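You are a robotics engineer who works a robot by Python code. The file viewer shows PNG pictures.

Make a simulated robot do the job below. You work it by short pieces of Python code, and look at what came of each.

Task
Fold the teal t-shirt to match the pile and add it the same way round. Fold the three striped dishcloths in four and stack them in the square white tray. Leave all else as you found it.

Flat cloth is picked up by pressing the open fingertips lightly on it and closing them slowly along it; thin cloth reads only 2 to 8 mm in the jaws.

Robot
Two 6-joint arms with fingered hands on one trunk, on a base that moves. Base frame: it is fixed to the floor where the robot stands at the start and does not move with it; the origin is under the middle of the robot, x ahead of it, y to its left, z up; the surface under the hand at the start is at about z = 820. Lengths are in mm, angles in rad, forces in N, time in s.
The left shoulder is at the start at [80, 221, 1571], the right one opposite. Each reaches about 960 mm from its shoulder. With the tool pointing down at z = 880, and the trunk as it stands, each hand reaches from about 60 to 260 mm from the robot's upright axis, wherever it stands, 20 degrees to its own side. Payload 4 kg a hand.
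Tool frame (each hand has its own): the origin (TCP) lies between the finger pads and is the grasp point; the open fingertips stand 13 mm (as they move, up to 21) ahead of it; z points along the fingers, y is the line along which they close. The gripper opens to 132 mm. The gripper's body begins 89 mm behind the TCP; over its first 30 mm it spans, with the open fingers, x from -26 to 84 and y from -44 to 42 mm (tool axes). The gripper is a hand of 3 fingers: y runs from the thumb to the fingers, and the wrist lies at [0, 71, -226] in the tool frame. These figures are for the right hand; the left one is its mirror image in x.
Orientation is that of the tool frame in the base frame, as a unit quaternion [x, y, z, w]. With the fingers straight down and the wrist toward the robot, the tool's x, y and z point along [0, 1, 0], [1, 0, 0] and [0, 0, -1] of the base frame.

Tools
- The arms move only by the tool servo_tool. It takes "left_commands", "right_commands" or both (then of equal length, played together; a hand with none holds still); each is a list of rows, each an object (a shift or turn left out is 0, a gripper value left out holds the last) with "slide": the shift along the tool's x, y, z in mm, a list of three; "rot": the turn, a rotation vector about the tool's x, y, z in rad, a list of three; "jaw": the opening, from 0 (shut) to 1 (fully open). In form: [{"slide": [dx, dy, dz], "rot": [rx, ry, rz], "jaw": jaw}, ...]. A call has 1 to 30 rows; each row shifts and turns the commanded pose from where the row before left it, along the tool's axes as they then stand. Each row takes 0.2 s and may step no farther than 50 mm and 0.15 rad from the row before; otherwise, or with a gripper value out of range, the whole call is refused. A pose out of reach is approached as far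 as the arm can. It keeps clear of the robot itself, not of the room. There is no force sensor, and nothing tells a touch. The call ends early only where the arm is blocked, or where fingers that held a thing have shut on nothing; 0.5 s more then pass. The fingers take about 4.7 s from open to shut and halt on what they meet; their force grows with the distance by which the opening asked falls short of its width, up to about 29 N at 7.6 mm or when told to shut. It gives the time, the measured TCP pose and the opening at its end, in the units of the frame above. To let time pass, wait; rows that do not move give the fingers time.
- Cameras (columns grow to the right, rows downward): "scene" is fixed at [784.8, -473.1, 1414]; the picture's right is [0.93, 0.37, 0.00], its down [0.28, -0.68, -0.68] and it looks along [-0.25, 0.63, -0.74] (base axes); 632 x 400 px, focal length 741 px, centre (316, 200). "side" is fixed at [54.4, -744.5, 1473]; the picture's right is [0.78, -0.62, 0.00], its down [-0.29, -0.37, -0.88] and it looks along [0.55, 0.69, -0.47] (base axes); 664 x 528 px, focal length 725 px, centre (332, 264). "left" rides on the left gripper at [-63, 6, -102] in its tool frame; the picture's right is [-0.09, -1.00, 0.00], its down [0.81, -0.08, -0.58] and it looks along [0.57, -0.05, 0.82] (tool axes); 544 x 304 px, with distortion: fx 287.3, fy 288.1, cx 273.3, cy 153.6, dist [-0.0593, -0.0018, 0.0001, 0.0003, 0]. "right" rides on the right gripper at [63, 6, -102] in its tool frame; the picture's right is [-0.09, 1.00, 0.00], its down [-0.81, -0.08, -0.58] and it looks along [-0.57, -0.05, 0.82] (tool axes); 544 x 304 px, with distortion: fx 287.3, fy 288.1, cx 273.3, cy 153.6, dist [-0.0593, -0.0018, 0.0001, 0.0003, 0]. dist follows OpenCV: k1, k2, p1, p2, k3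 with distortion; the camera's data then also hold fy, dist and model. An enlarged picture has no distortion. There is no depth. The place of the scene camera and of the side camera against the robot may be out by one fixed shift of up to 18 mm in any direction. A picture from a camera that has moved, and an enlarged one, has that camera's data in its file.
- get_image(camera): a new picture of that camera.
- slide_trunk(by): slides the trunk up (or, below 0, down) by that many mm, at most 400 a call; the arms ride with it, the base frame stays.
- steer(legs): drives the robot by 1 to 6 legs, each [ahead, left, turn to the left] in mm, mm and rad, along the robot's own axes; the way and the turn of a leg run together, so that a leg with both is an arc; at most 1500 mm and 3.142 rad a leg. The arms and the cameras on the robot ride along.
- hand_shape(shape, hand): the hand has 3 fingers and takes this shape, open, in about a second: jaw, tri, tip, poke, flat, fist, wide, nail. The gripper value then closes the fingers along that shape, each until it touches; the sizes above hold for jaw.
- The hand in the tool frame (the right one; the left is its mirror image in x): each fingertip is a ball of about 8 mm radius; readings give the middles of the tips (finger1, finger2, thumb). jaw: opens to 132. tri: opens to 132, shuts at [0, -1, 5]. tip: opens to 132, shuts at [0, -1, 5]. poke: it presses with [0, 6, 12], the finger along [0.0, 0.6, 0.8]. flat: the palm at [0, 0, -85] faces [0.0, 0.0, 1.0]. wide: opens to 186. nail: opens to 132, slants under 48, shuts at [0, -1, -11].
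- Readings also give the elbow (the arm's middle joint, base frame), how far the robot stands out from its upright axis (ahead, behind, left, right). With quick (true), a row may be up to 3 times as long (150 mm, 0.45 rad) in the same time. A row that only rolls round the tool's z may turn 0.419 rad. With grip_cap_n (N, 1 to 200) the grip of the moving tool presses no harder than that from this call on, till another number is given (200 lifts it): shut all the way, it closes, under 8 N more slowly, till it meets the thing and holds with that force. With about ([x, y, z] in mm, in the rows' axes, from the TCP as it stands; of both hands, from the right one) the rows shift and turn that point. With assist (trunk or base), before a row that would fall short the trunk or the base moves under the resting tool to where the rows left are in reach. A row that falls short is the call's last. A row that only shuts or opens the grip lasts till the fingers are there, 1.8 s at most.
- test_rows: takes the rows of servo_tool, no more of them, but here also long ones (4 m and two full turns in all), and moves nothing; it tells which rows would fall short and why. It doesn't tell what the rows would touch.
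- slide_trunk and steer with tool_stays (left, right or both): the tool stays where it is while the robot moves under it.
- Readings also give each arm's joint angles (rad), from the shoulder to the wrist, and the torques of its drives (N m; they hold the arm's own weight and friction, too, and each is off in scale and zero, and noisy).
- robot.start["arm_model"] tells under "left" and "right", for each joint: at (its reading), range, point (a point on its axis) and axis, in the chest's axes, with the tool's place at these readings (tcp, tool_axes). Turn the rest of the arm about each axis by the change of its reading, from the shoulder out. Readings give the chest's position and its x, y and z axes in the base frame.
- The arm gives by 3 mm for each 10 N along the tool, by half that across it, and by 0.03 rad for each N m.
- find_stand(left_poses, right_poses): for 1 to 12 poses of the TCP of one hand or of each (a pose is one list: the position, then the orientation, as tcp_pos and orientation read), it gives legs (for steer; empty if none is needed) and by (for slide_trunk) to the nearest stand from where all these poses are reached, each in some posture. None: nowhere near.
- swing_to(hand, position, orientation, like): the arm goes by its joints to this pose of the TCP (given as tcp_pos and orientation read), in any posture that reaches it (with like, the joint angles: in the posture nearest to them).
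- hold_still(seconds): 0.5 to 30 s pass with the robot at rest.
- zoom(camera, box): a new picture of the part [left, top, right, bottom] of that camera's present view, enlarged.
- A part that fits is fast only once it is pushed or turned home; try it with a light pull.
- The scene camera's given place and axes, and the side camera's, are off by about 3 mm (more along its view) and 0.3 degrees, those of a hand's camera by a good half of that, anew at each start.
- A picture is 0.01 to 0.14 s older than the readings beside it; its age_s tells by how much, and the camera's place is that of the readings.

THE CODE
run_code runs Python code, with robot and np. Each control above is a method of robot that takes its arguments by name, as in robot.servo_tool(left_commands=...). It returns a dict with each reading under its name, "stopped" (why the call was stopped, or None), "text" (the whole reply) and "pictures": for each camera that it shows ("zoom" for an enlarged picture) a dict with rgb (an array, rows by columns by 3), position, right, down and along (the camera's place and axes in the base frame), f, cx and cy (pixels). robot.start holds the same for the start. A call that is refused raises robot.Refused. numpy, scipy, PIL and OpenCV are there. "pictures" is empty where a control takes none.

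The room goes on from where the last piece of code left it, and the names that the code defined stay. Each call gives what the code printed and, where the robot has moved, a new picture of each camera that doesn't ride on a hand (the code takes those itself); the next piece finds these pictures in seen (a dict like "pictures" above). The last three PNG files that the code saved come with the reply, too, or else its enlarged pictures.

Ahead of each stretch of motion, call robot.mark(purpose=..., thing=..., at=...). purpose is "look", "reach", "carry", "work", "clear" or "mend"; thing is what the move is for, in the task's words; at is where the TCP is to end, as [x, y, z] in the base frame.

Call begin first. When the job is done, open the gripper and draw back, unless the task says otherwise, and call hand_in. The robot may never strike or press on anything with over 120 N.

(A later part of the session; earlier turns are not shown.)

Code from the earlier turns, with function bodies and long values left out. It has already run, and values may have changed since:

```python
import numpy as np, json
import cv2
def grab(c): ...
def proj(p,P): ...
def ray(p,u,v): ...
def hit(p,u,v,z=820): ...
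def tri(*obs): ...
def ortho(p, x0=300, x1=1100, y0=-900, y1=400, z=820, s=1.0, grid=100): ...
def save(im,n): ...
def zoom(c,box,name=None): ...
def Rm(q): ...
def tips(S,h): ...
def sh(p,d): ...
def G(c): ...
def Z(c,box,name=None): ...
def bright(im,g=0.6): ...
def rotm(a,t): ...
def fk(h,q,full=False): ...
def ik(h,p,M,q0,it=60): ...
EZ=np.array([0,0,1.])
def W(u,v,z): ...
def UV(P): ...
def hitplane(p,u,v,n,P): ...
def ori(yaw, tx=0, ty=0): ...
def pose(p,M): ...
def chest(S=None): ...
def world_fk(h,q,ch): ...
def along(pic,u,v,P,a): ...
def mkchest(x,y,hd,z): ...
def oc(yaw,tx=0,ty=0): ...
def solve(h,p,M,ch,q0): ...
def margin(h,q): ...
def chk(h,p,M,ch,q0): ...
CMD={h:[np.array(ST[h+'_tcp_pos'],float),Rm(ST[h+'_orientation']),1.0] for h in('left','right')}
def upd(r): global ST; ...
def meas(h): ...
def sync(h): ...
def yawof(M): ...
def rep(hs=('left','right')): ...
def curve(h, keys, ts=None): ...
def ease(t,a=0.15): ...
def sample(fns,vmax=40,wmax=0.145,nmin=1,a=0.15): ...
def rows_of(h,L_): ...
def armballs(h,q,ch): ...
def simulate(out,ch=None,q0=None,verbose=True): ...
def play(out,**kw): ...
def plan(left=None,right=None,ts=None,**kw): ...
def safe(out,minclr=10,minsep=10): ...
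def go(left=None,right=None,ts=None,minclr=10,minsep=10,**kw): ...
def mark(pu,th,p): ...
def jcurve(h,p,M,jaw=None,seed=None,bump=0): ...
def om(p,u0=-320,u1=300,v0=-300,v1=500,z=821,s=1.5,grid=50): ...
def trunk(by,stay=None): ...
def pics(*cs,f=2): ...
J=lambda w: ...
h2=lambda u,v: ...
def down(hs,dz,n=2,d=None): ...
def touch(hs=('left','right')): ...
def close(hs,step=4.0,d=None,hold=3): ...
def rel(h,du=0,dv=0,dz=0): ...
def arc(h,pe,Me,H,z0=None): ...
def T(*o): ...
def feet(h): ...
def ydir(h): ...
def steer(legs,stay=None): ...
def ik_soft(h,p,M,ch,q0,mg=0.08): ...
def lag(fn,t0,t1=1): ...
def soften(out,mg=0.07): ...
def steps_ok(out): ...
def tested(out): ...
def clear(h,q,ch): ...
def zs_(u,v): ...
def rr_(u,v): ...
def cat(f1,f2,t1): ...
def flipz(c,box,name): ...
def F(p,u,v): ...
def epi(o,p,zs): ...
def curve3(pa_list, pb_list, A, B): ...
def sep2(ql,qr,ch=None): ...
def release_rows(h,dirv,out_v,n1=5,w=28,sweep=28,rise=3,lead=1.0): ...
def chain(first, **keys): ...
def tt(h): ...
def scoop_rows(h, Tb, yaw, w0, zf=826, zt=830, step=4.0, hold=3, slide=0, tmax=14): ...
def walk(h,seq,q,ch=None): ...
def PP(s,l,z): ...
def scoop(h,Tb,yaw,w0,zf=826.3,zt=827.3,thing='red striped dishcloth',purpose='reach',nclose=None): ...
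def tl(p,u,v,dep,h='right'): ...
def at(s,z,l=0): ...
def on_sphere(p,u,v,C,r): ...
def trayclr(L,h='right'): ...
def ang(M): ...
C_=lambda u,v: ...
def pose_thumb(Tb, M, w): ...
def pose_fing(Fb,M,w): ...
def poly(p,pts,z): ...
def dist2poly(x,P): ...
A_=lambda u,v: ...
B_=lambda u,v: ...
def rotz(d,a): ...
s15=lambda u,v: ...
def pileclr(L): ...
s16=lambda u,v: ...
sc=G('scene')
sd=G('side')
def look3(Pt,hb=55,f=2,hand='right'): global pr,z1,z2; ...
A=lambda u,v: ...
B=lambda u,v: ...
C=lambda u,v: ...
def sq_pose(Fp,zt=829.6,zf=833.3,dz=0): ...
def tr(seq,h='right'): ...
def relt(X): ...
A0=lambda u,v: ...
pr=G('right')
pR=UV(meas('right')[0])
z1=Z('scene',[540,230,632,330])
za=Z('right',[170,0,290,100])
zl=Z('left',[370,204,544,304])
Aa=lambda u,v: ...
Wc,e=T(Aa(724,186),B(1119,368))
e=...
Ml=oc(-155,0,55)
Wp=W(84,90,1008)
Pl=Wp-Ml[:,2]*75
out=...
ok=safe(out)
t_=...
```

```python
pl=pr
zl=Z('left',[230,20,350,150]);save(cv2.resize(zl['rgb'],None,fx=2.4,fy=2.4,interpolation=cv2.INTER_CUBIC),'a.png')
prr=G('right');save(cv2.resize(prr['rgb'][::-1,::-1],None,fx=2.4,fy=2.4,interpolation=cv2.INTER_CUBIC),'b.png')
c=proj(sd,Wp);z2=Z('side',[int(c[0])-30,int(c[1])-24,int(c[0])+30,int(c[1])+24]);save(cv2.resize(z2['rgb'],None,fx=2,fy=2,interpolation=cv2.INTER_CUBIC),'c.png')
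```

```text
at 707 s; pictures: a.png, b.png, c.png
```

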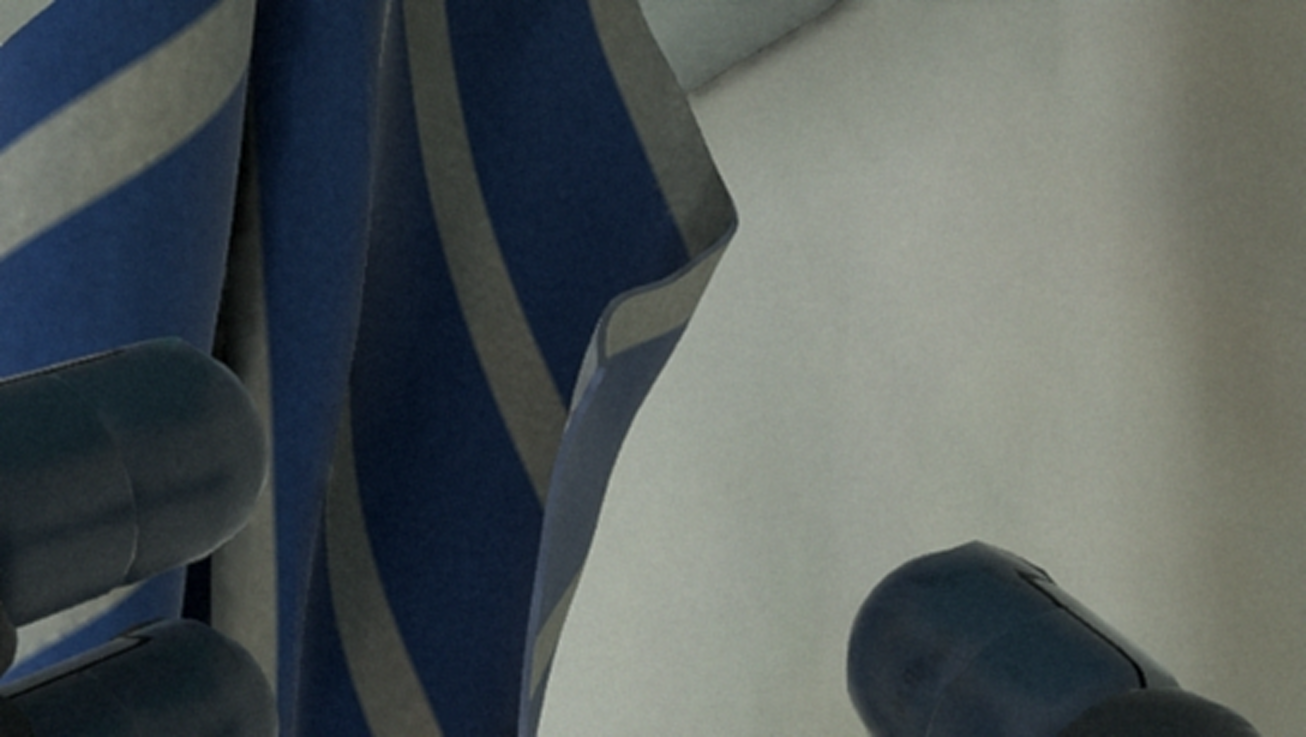

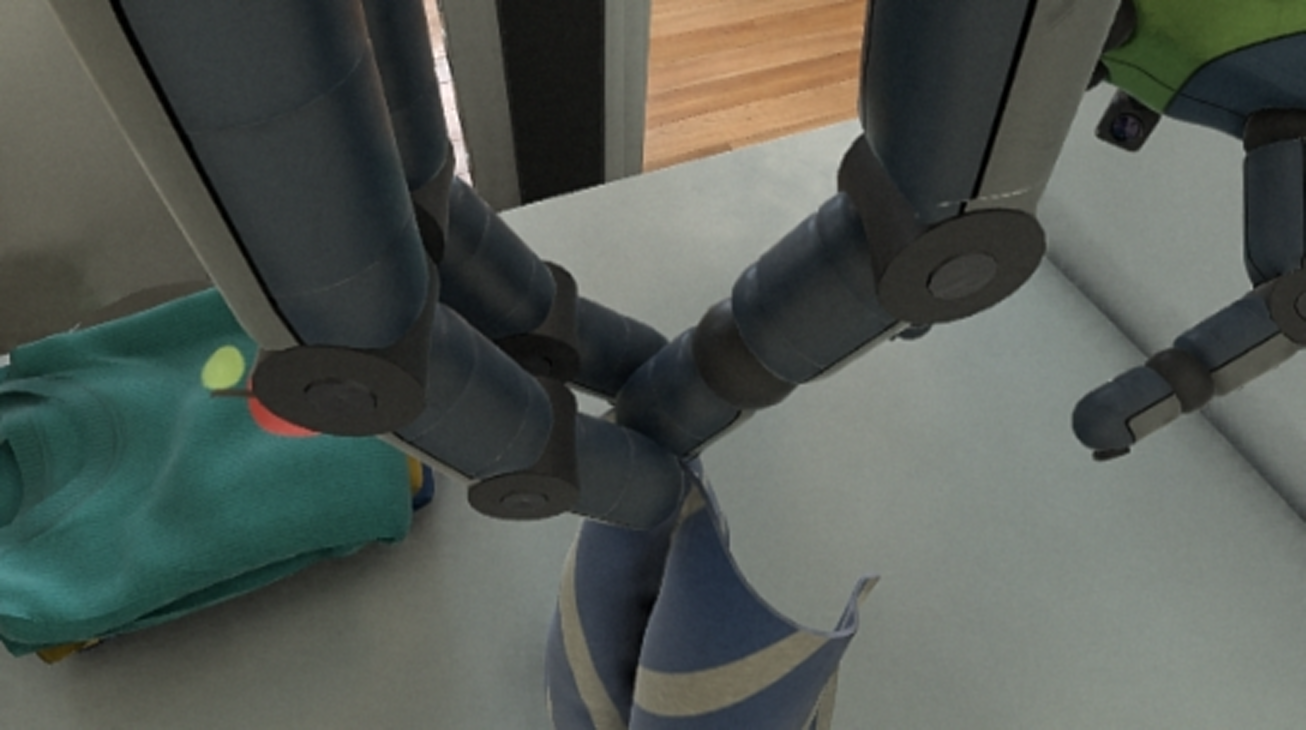

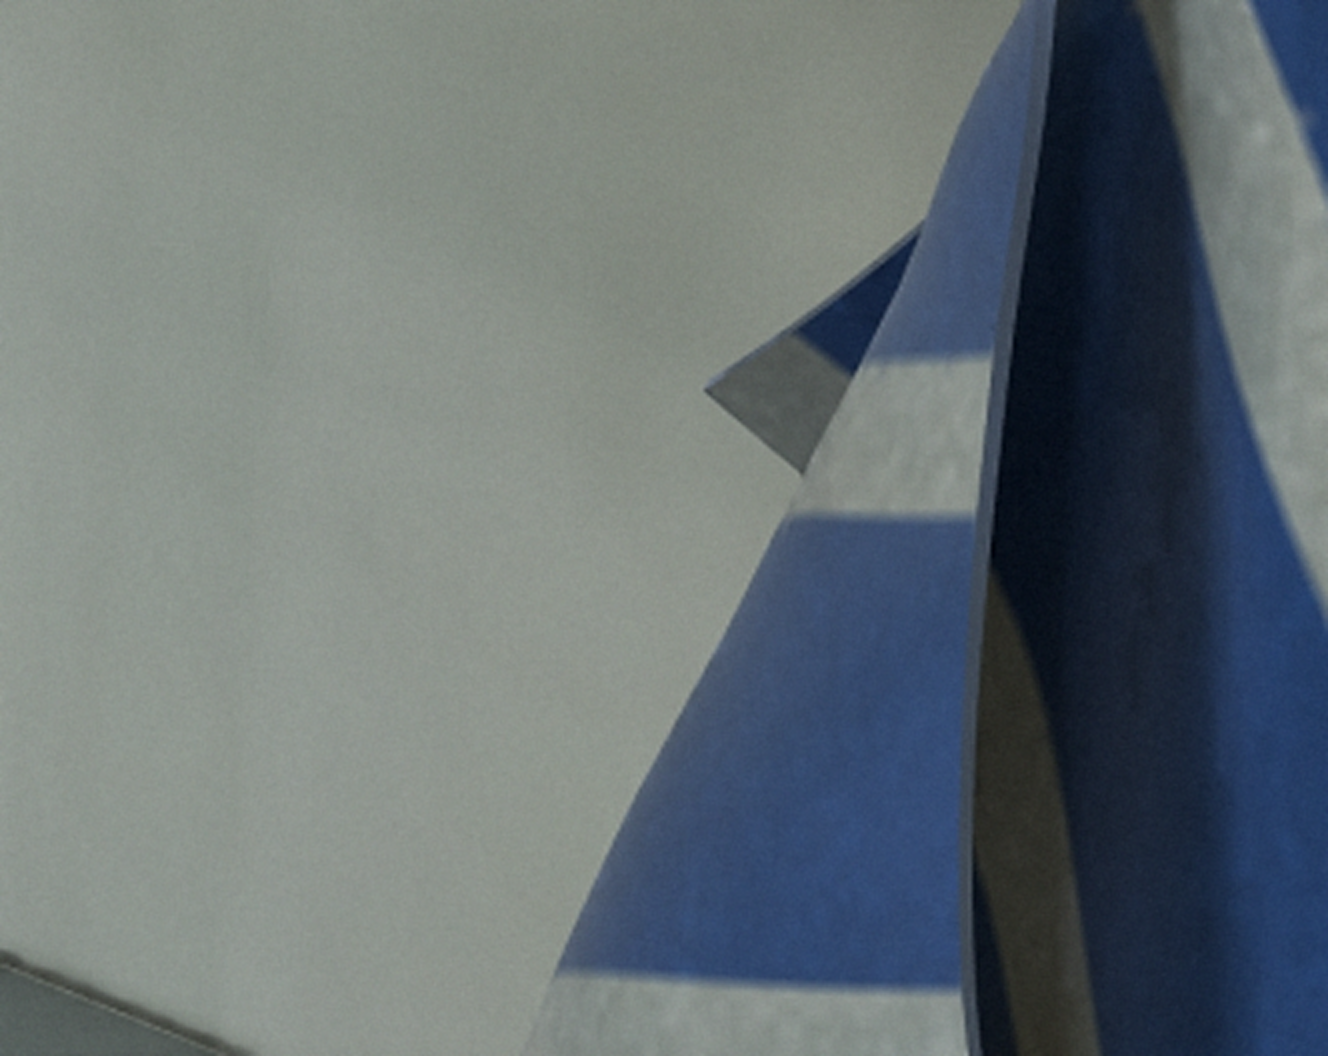

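```python
Lz=lambda u,v:(zl,(u+.5)/2.4-.5,(v+.5)/2.4-.5)
Rr=lambda u,v:(prr,543-((u+.5)/2.4-.5),303-((v+.5)/2.4-.5))
pL,ML=meas('left');tl=lambda X:(ML.T@(W(*X)-pL)).round()
for n,o in[('W',(Lz(612,302),C(706,390),Rr(878,578))),('W2',(Lz(612,302),C(706,390))),('b1 end',(Lz(601,362),C(793,333)))]:
    X,e=T(*o);print(n,X,e,tl(X))
Wc=T(Lz(612,302),C(706,390))[0]
for r_ in (20,30,40): print('bend',r_,[ (x.tolist(),tl(x).tolist()) for x in (on_sphere(*Lz(735,220),W(*Wc),r_) or [])])
print('b2 edge',[ (x.tolist(),tl(x).tolist()) for x in (on_sphere(*Lz(538,640),W(*Wc),38.5) or [])])
```

```text
W [  90.3   92.4 1009.8] [4.6, 5.2, 1.4] [ 2. -8. 75.]
W2 [  89.9   93.6 1010.3] [4.8, 4.8] [ 1. -8. 74.]
b1 end [  91.9   88.3 1015.7] [4.7, 4.7] [ 9. -8. 75.]
bend 20 [([92.0, 110.8, 1000.3], [-15.0, -18.0, 68.0]), ([101.6, 96.1, 994.3], [-10.0, -20.0, 85.0])]
bend 30 [([84.4, 122.6, 1005.2], [-19.0, -16.0, 54.0]), ([109.2, 84.2, 989.4], [-6.0, -22.0, 100.0])]
bend 40 [([78.4, 131.9, 1009.0], [-22.0, -14.0, 42.0]), ([115.2, 75.0, 985.6], [-3.0, -23.0, 111.0])]
b2 edge [([77.3, 101.6, 1045.8], [23.0, -0.0, 43.0]), ([91.4, 74.0, 1043.4], [39.0, -1.0, 70.0])]
at 707 s; pictures: none, as the robot has not moved
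```

```python
for n,o in[('W',(Lz(735,220),C(706,390),Rr(878,578))),('b1 end',(Lz(690,258),C(793,333)))]:
    X,e=T(*o);print(n,X,e,tl(X))
Wc=T(Lz(735,220),C(706,390),Rr(878,578))[0]
print('b2 edge',[ (x.tolist(),tl(x).tolist()) for x in (on_sphere(*Lz(612,302),W(*Wc),37) or [])])
print('b2 end',[ (x.tolist(),tl(x).tolist()) for x in (on_sphere(*Lz(601,362),W(*Wc),46) or [])])
for px in[(690,95),(640,0)]:
    print('white edge',px,[(r_,[tl(x).tolist() for x in (on_sphere(*Lz(*px),W(*Wc),r_) or [])]) for r_ in(25,40,60)])
print('white edge side',curve3([(715,160),(690,95)],[(706,390),(805,473),(1000,640)],Lz,C))
```

```text
W [  95.6   98.5 1003. ] [7.5, 8.4, 7.2] [ -6. -16.  76.]
b1 end [ 100.4   95.3 1006.9] [8.3, 8.3] [  0. -19.  78.]
b2 edge [([71.3, 123.2, 1015.9], [-14.0, -4.0, 42.0]), ([104.2, 63.2, 996.0], [9.0, -8.0, 110.0])]
b2 end [([67.5, 128.8, 1023.2], [-12.0, -3.0, 33.0]), ([108.1, 54.2, 1001.8], [20.0, -8.0, 114.0])]
white edge (690, 95) [(25, [[-28.0, -11.0, 65.0], [-21.0, -14.0, 96.0]]), (40, [[-32.0, -9.0, 47.0], [-17.0, -16.0, 115.0]]), (60, [[-36.0, -7.0, 26.0], [-12.0, -18.0, 136.0]])]
white edge (640, 0) [(25, []), (40, [[-37.0, -4.0, 55.0], [-28.0, -8.0, 108.0]]), (60, [[-42.0, -3.0, 30.0], [-24.0, -9.0, 133.0]])]
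white edge side [([110.0, 82.0, 987.0], 12.2), ([107.0, 82.0, 984.0], 20.4)]
at 707 s; pictures: none, as the robot has not moved
```

```python
pl=G('left');prr=G('right');pl2=G('left')
def crop(p,box,f): 
    return cv2.resize(p['rgb'][box[1]:box[3],box[0]:box[2]],None,fx=f,fy=f,interpolation=cv2.INTER_CUBIC)
zl=Z('left',[240,30,340,110]);zr=Z('right',[140,20,240,90])
save(cv2.resize(zl['rgb'],None,fx=2.4,fy=2.4,interpolation=cv2.INTER_CUBIC),'a.png')
save(cv2.resize(zr['rgb'][::-1,::-1],None,fx=2,fy=2,interpolation=cv2.INTER_CUBIC),'b.png')
c=proj(sd,Wp);z2=Z('side',[int(c[0])-30,int(c[1])-24,int(c[0])+30,int(c[1])+24]);save(cv2.resize(z2['rgb'],None,fx=2,fy=2,interpolation=cv2.INTER_CUBIC),'c.png')
print(np.abs(pl['rgb'].astype(int)-pl2['rgb']).mean())
```

```text
3.189543827399381
at 712 s; pictures: a.png, b.png, c.png
```

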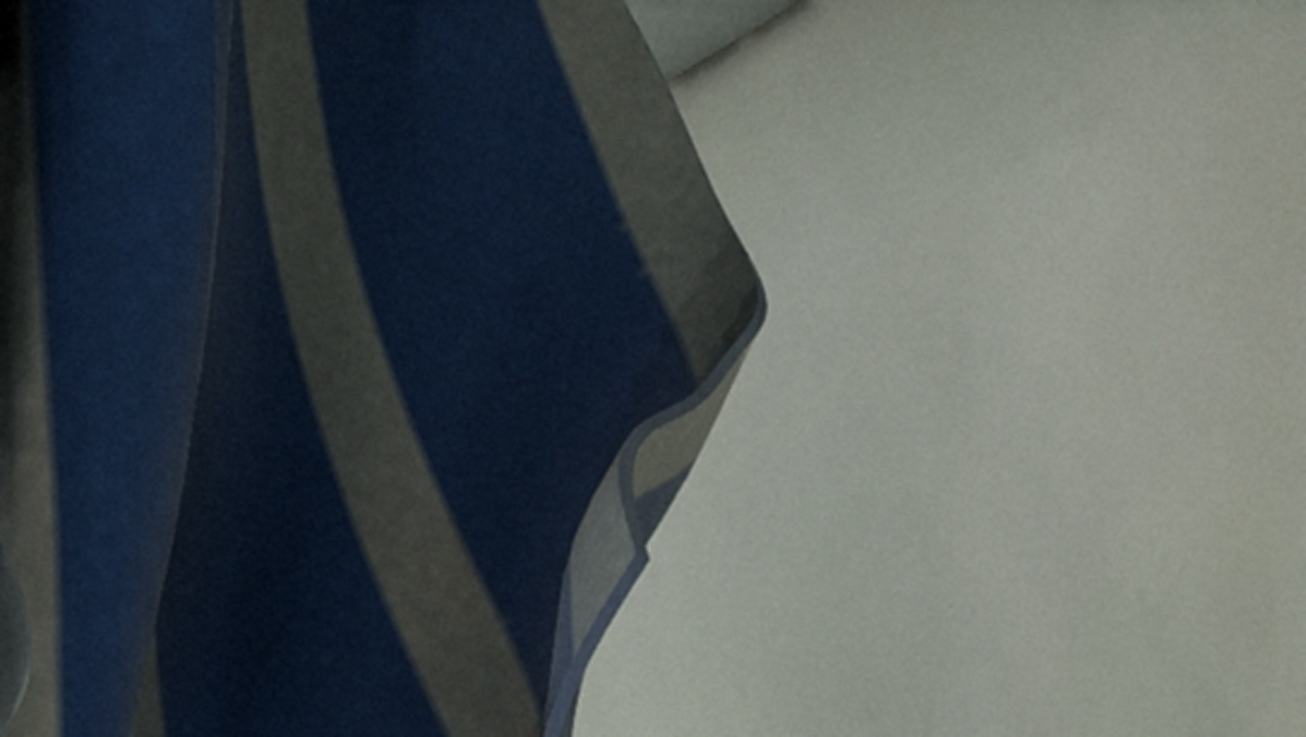

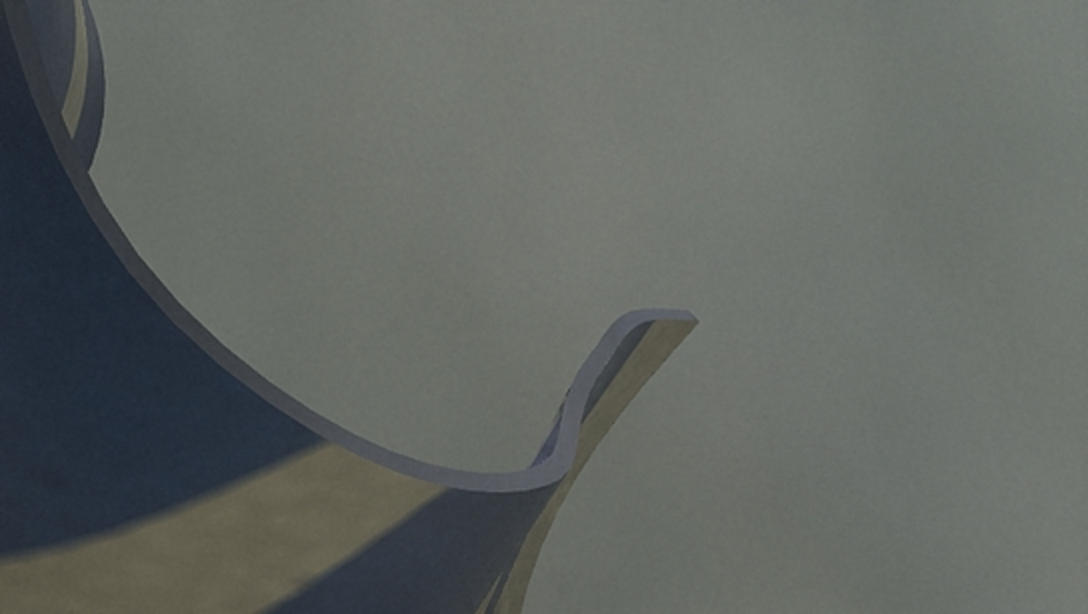

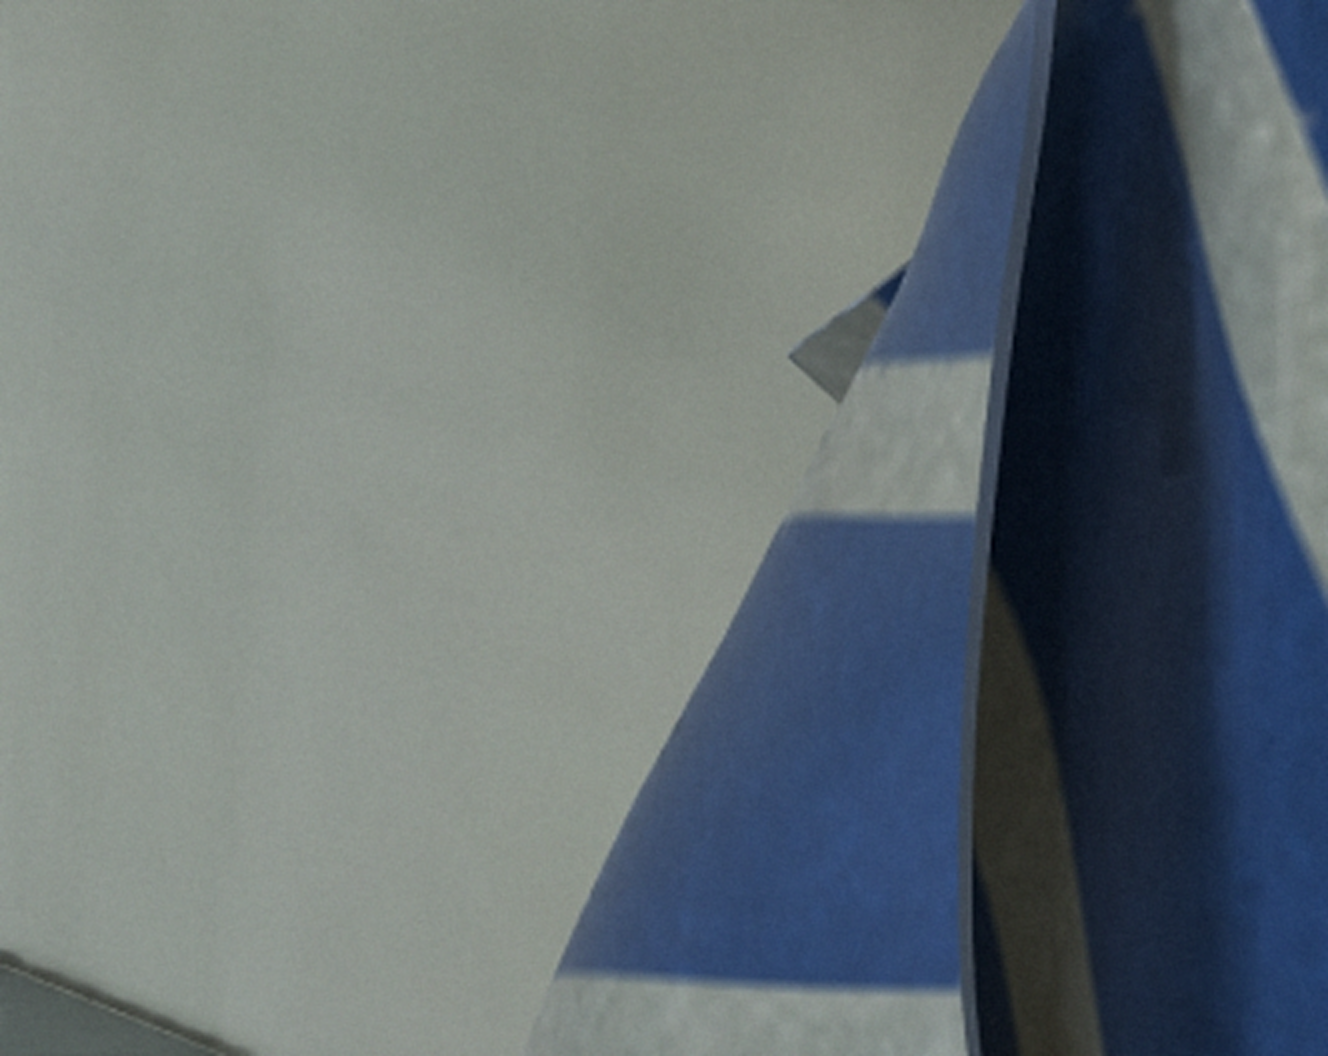

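```python
Lz=lambda u,v:(zl,(u+.5)/2.4-.5,(v+.5)/2.4-.5)
Wc,e=T(Lz(648,557),F(zr,697,321),C(790,356));print('W',Wc,e,tl(Wc))
X,e=T(Lz(575,660),F(zr,655,318),C(875,297));print('b1 end',X,e,tl(X))
print('white hem',[(r_,px,[tl(x).tolist() for x in (on_sphere(*Lz(*px),W(*Wc),r_) or [])]) for r_,px in((12,(622,480)),(22,(660,415)),(40,(765,305)))])
print('side hem',[(r_,[tl(x).tolist() for x in (on_sphere(*F(zr,*px),W(*Wc),r_) or [])]) for r_,px in((22,(598,355)),(40,(572,410)))])
```

```text
W [  97.4   89.  1015.6] [1.1, 1.5, 1.6] [ 10. -13.  77.]
b1 end [  96.1   82.2 1022.7] [1.5, 1.6, 1.4] [19. -9. 77.]
white hem [(12, (622, 480), [[1.0, -9.0, 70.0], [8.0, -10.0, 88.0]]), (22, (660, 415), [[-6.0, -10.0, 62.0], [7.0, -14.0, 99.0]]), (40, (765, 305), [[-18.0, -14.0, 48.0], [2.0, -23.0, 115.0]])]
side hem [(22, [[31.0, -7.0, 81.0], [-8.0, -12.0, 89.0]]), (40, [[49.0, -6.0, 81.0], [-24.0, -14.0, 97.0]])]
at 712 s; pictures: none, as the robot has not moved
```

```python
Pg=pL+ML@np.array([25,-10,92]);Mg=CMD['left'][1]
mark('reach','blue striped dishcloth',Pg)
out=plan(left=[(pL+ML@np.array([22,-10,45]),Mg,J(38)),(Pg,Mg,J(38))],vmax=16)
ok=safe(out);print(ok)
if ok:
    play(out);rep(('left',))
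    pl=G('left');save(cv2.resize(pl['rgb'],None,fx=2.4,fy=2.4,interpolation=cv2.INTER_CUBIC),'a.png')
    prr=G('right');save(cv2.resize(prr['rgb'][::-1,::-1],None,fx=2.4,fy=2.4,interpolation=cv2.INTER_CUBIC),'b.png')
```

```text
rows 8 [ikerr,jmargin,clear,dq] {'left': [0, 0.89, (17, 'elbow/left'), 0.06]} sep 39 {'left': [-0.4, 0.31, 0.0, 1.33, -0.32, -0.55, -1.64]}
True
left uvz [ 102.1   69.2 1019.5] err [-1.4  0.4  0.4] ang 0.005 w 37.0 tipz [1007.8 1026.2 1016.7] q [-0.4, 0.293, 0.0, 1.358, -0.316, -0.565, -1.644] clr (22, 'elbow/left')
t 714.0 chest [125.4, -30.8, 1509.5]
at 715 s; pictures: scene, side, a.png, b.png
```

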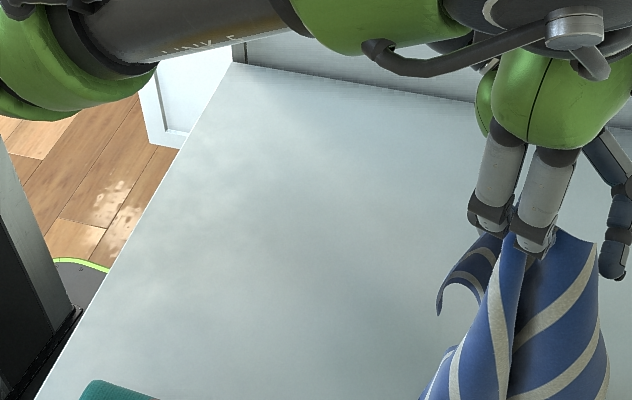

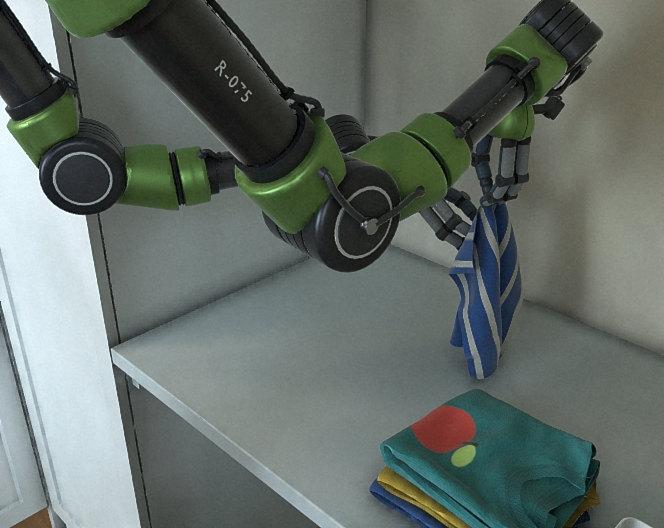

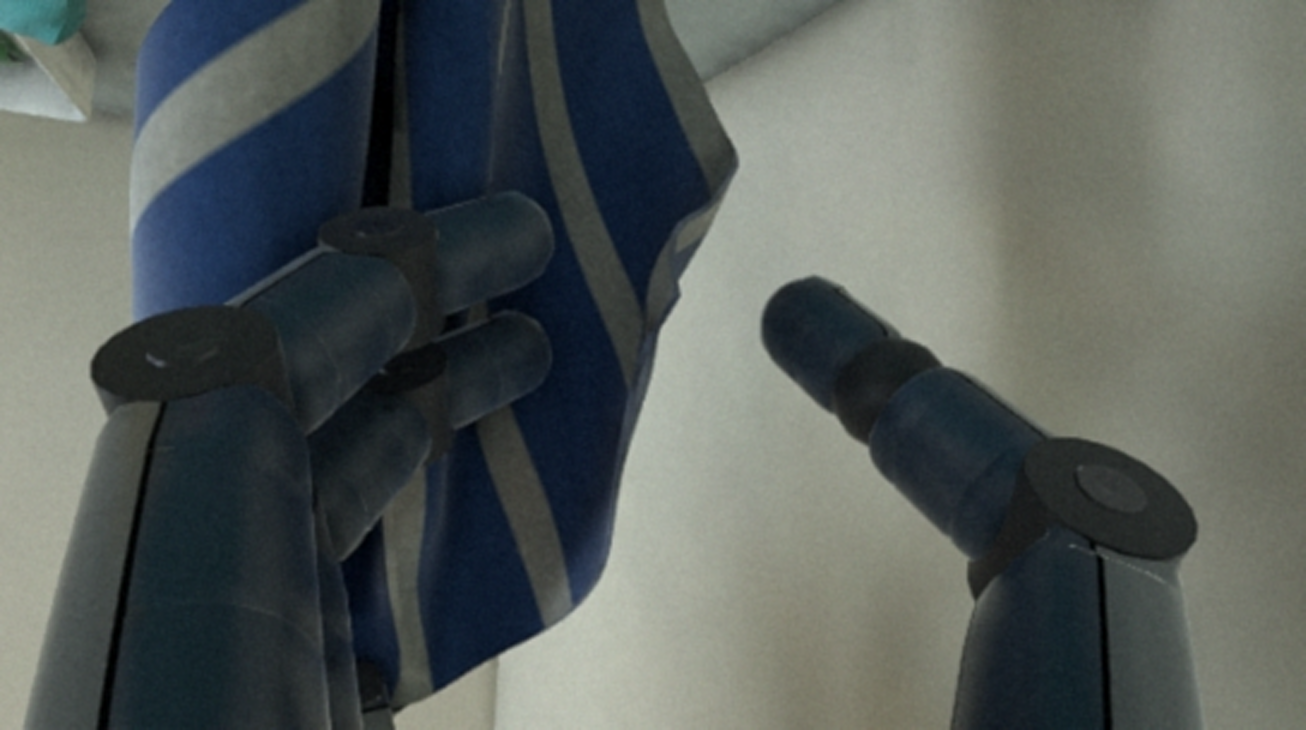

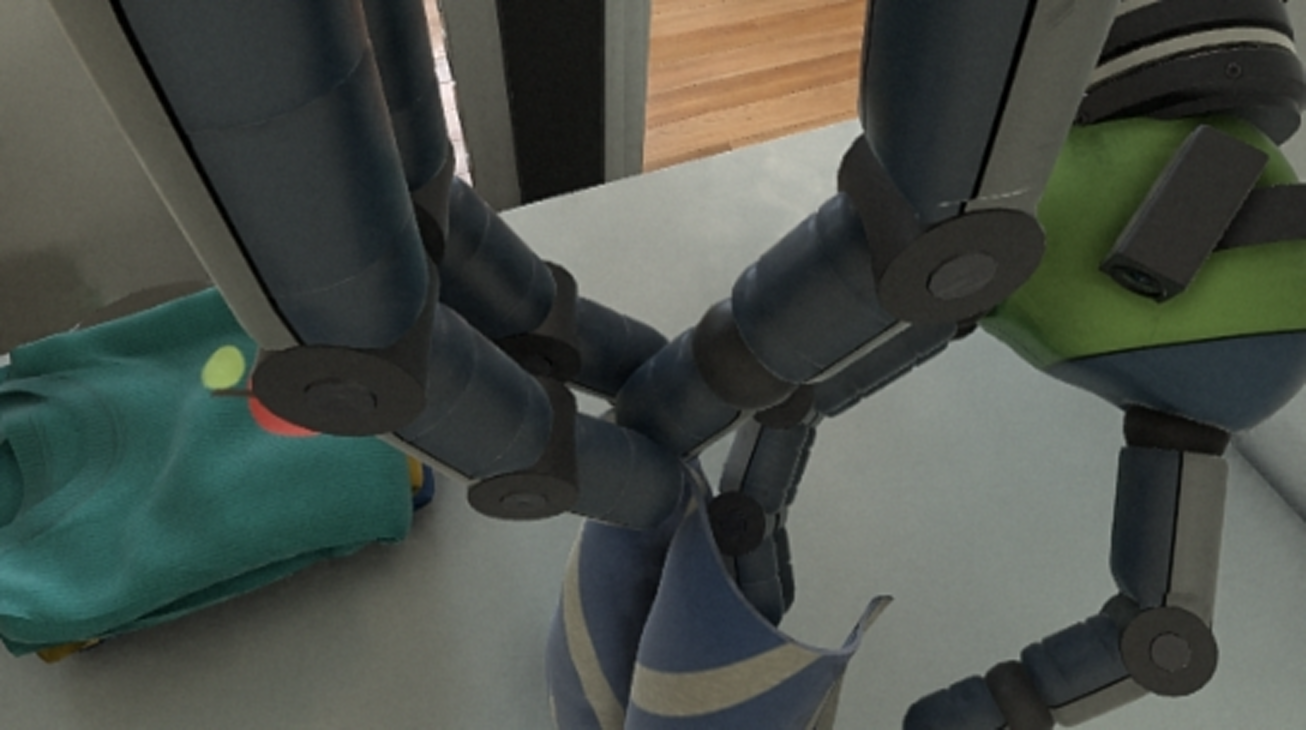

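```python
Ll=lambda u,v:(pl,(u+.5)/2.4-.5,(v+.5)/2.4-.5)
pL,ML=meas('left');X,e=T(Ll(680,291),Rr(891,598));print(X,e,tl(X))
dx=np.clip(tl(X)-np.array([-16,-3,-14]),-6,6);dx[1]=0;print(dx)
close(['left'],step=6,d={'left':ML@dx});rep(('left',))
pl=G('left');save(cv2.resize(pl['rgb'],None,fx=2.4,fy=2.4,interpolation=cv2.INTER_CUBIC),'a.png')
prr=G('right');save(cv2.resize(prr['rgb'][::-1,::-1],None,fx=2.4,fy=2.4,interpolation=cv2.INTER_CUBIC),'b.png')
```

```text
[  96.7   88.  1014.2] [0.7, 0.7] [-15.  -3. -13.]
[1. 0. 1.]
left uvz [ 102.5   67.3 1019.7] err [-1.5 -0.2  0.4] ang 0.005 w 0.0 tipz [1007.1 1025.9 1017.1] q [-0.403, 0.297, 0.0, 1.354, -0.323, -0.565, -1.637] clr (23, 'elbow/left')
t 722.0 chest [125.4, -30.8, 1509.5]
at 722 s; pictures: scene, side, a.png, b.png
```

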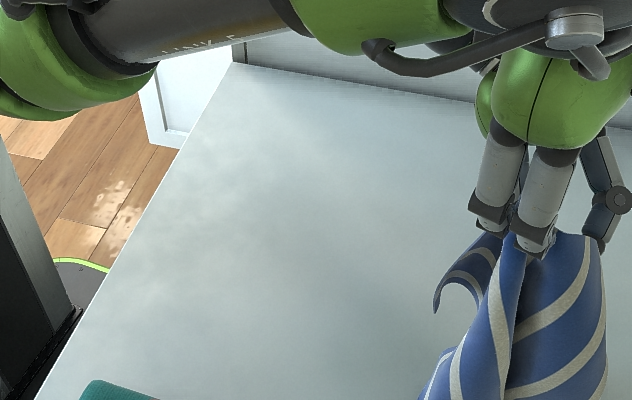

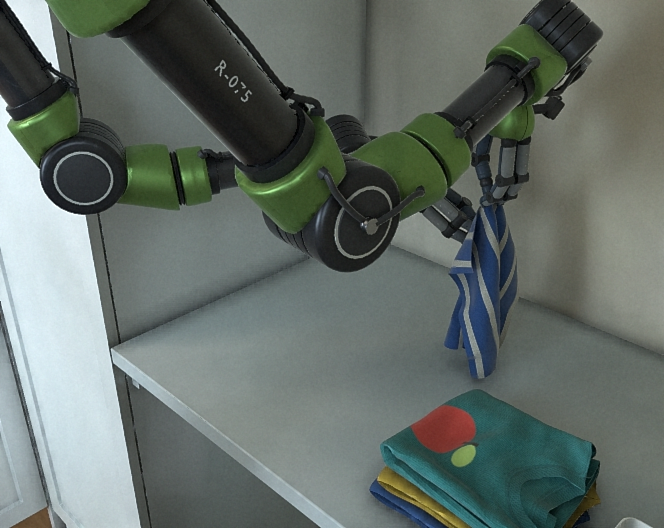

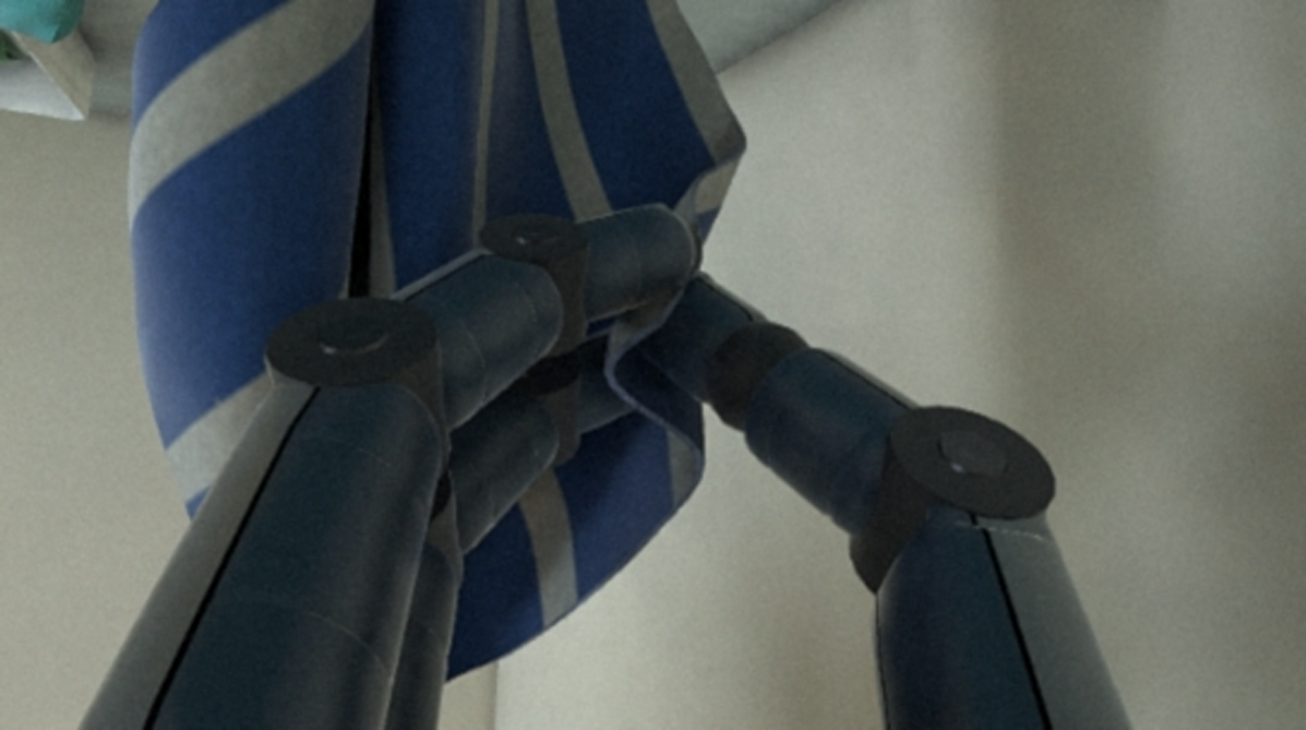

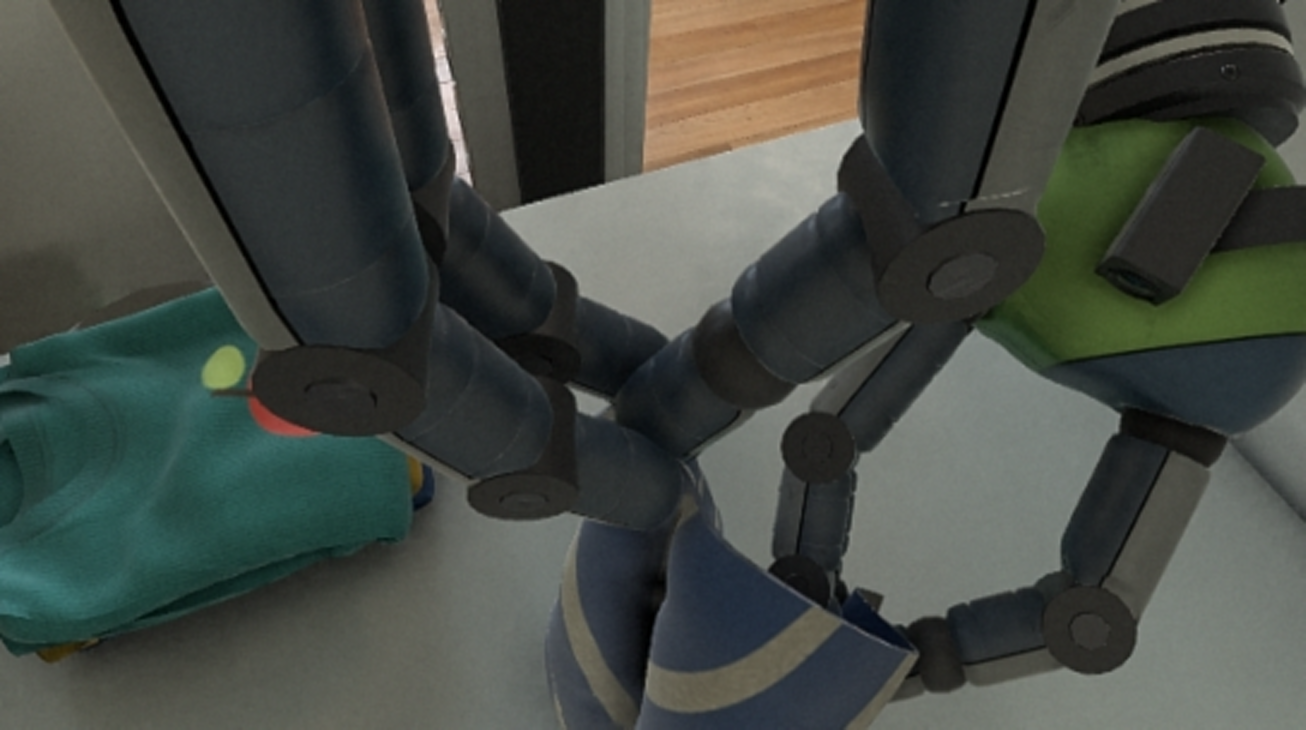

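```python
PR=W(-50,15,985);MR=oc(-160,3,-55)
mark('carry','blue striped dishcloth',W(-45,165,1150))
first={'right':[(CMD['right'][0]+EZ*2*(i+1),CMD['right'][1],J(w_)) for i,w_ in enumerate((16,24,32))]}
out=chain(first,left=[(W(75,105,1050),oc(-162,2,45),0),(W(10,145,1125),oc(-172,8,20),0),(W(-45,165,1150),oc(-180,12,0),0)],
   right=[(W(40,-25,1112),oc(-125,3,-8),J(44)),(W(-15,-25,1060),oc(-145,3,-32),J(44)),(PR,MR,J(44))],ts=[0.33,0.68,1],vmax=24)
ok=safe(out)
t_=robot.test_rows(left_commands=rows_of('left',out['left']),right_commands=rows_of('right',out['right']))['text'].split('\n')[0];print(t_,ok)
if ok and 'every row' in t_:
    play(out);rep()
    look3(W(-45,140,1000),hb=135)
```

```text
rows 21 [ikerr,jmargin,clear,dq] {'left': [0, 0.4, (16, 'elbow/left'), 0.11], 'right': [0, 0.25, (83, 'wrist/camera'), 0.07]} sep 38 {'left': [-0.63, 0.27, 0.0, 2.02, -0.57, -1.55, -2.6], 'right': [0.28, 0.35, 0.0, 1.16, 1.16, -1.49, 2.65]}
every row is in reach True
left uvz [ -46.6  164.9 1151.2] err [-1.6 -0.3  1.2] ang 0.003 w 0.0 tipz [1146.7 1144.2 1146.8] q [-0.634, 0.264, 0.0, 2.04, -0.569, -1.553, -2.608] clr (54, 'elbow/left')
right uvz [-51.2  15.3 987. ] err [-1.2  0.1  2. ] ang 0.001 w 43.1 tipz [972.2 993.1 986.2] q [0.283, 0.332, 0.0, 1.196, 1.154, -1.497, 2.66] clr (151, 'cam/top')
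t 727.5 chest [124.3, -31.4, 1509.5]
at 729 s; pictures: scene, side, a.png, b.png, c.png
```

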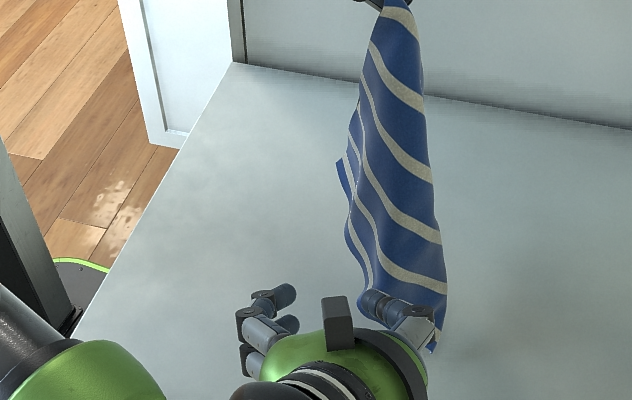

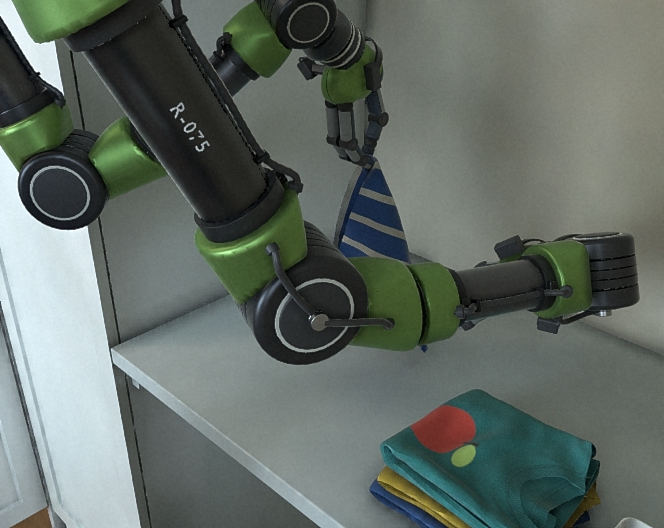

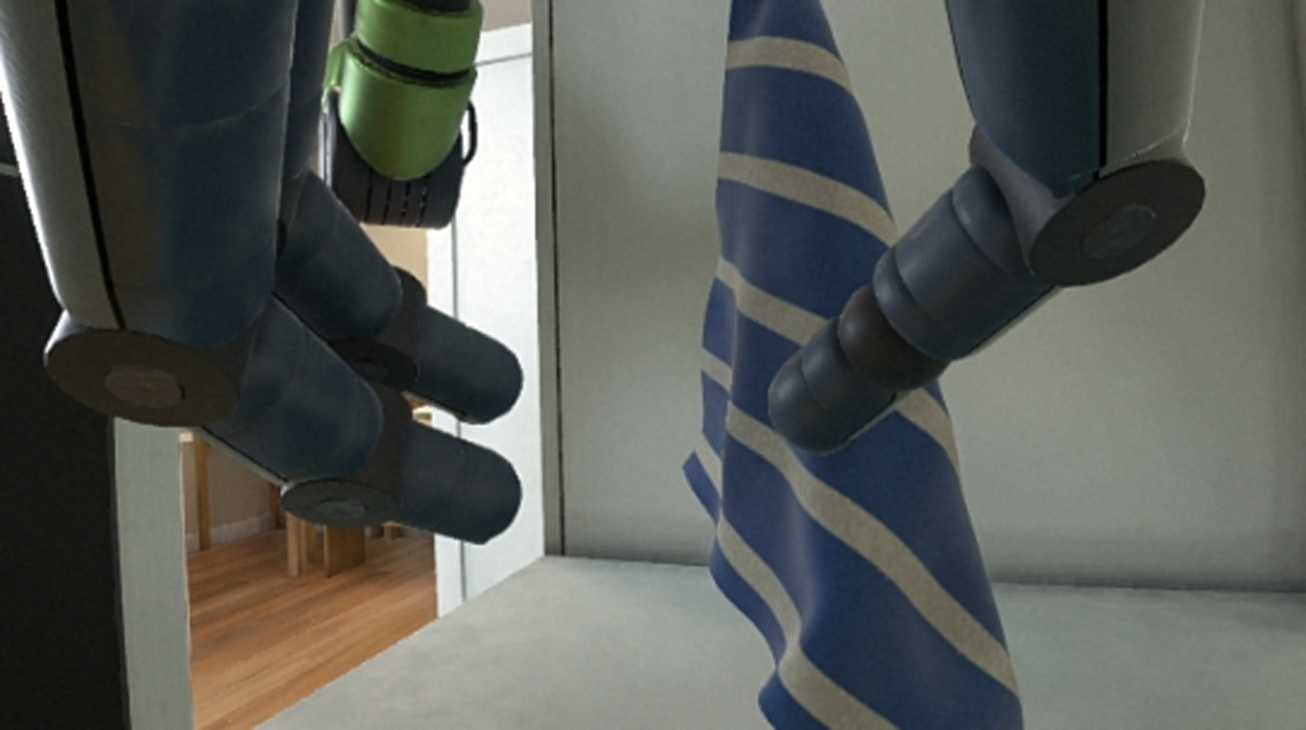

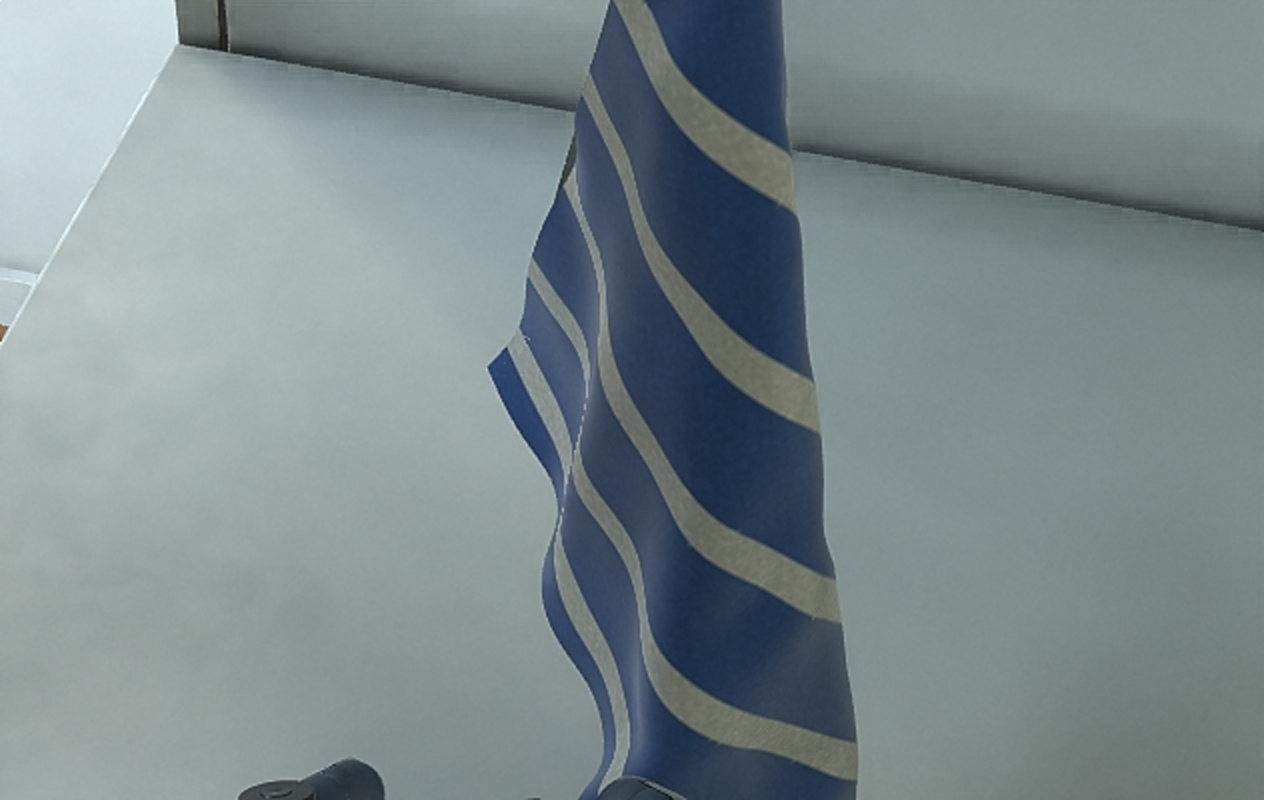

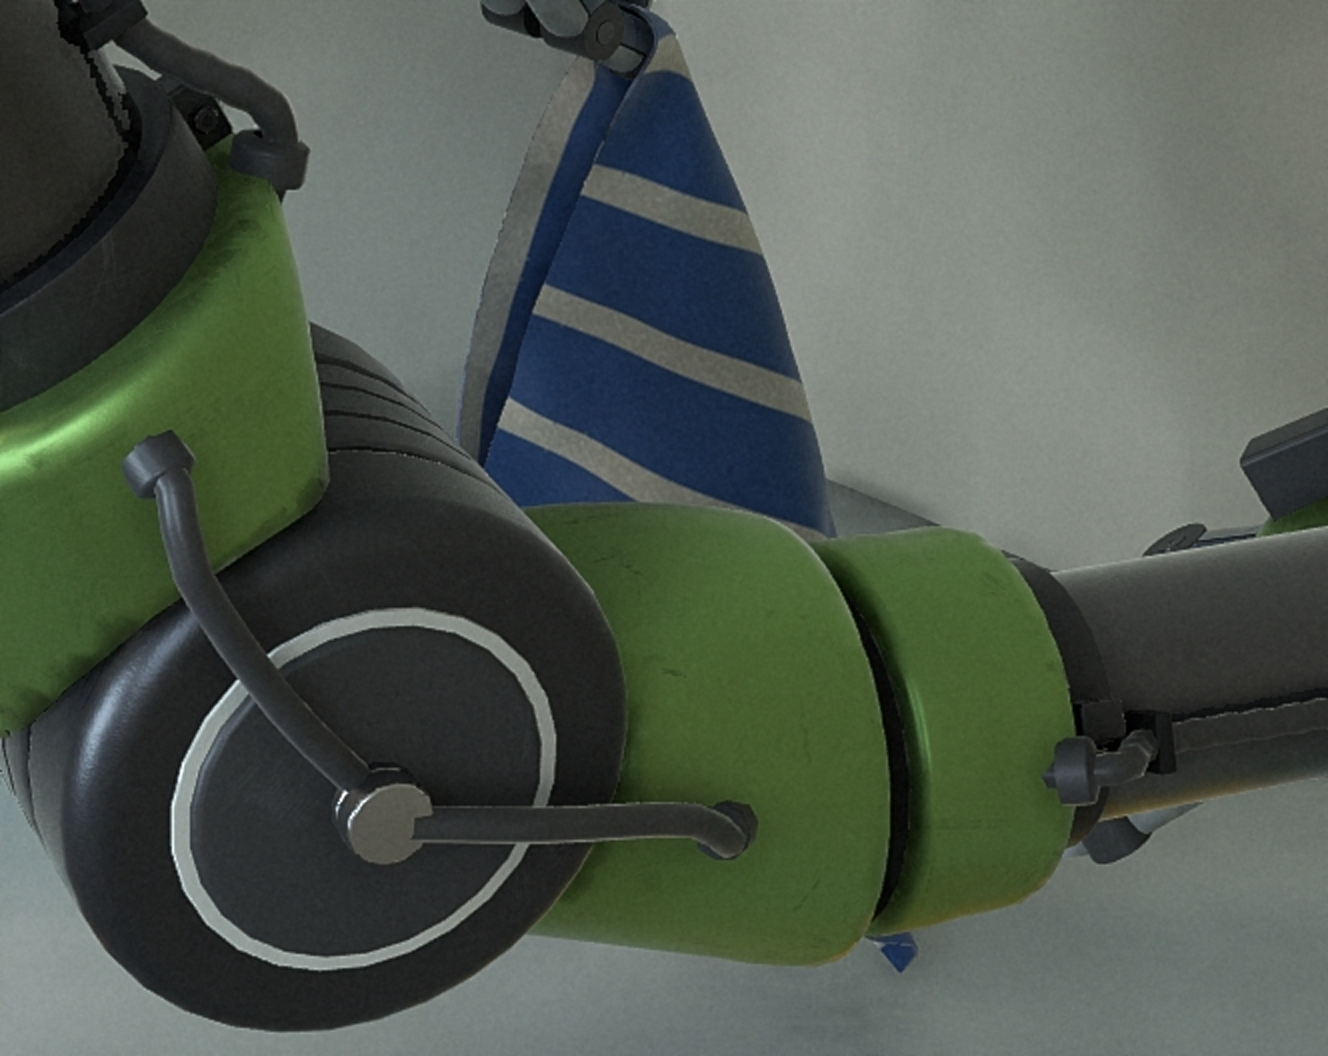

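```python
pL,ML=meas('left');pl_=UV(pL)
for n,o in[('blue corner',(A(683,467),B(488,367))),('b7 edge',(A(697,447),B(513,340))),('b6 edge',(A(701,358),B(530,270))),('b5 edge',(A(718,268),B(568,183))),('hem',(A(711,568),B(543,595)))]:
    X,e=T(*o);print(n,X,e,(X-pl_).round())
print('tip',T((seen['scene'] if False else sc,432,353),C(900,970)))
pl=G('left');save(cv2.resize(pl['rgb'],None,fx=2.4,fy=2.4,interpolation=cv2.INTER_CUBIC),'a.png')
```

```text
blue corner [-93.6 196.1 946.6] [2.5, 2.5] [ -47.   31. -205.]
b7 edge [-87.6 199.8 955.1] [2.3, 2.3] [ -41.   35. -196.]
b6 edge [-81.2 186.5 994.6] [1.6, 1.6] [ -35.   22. -157.]
b5 edge [ -71.4  180.3 1031.5] [1.2, 1.2] [ -25.   15. -120.]
hem [-66.4 139.2 920.1] [0.6, 0.6] [ -20.  -26. -231.]
tip (array([ 28.5,  97.2, 829.3]), [1.6, 1.6])
at 731 s; pictures: a.png
```

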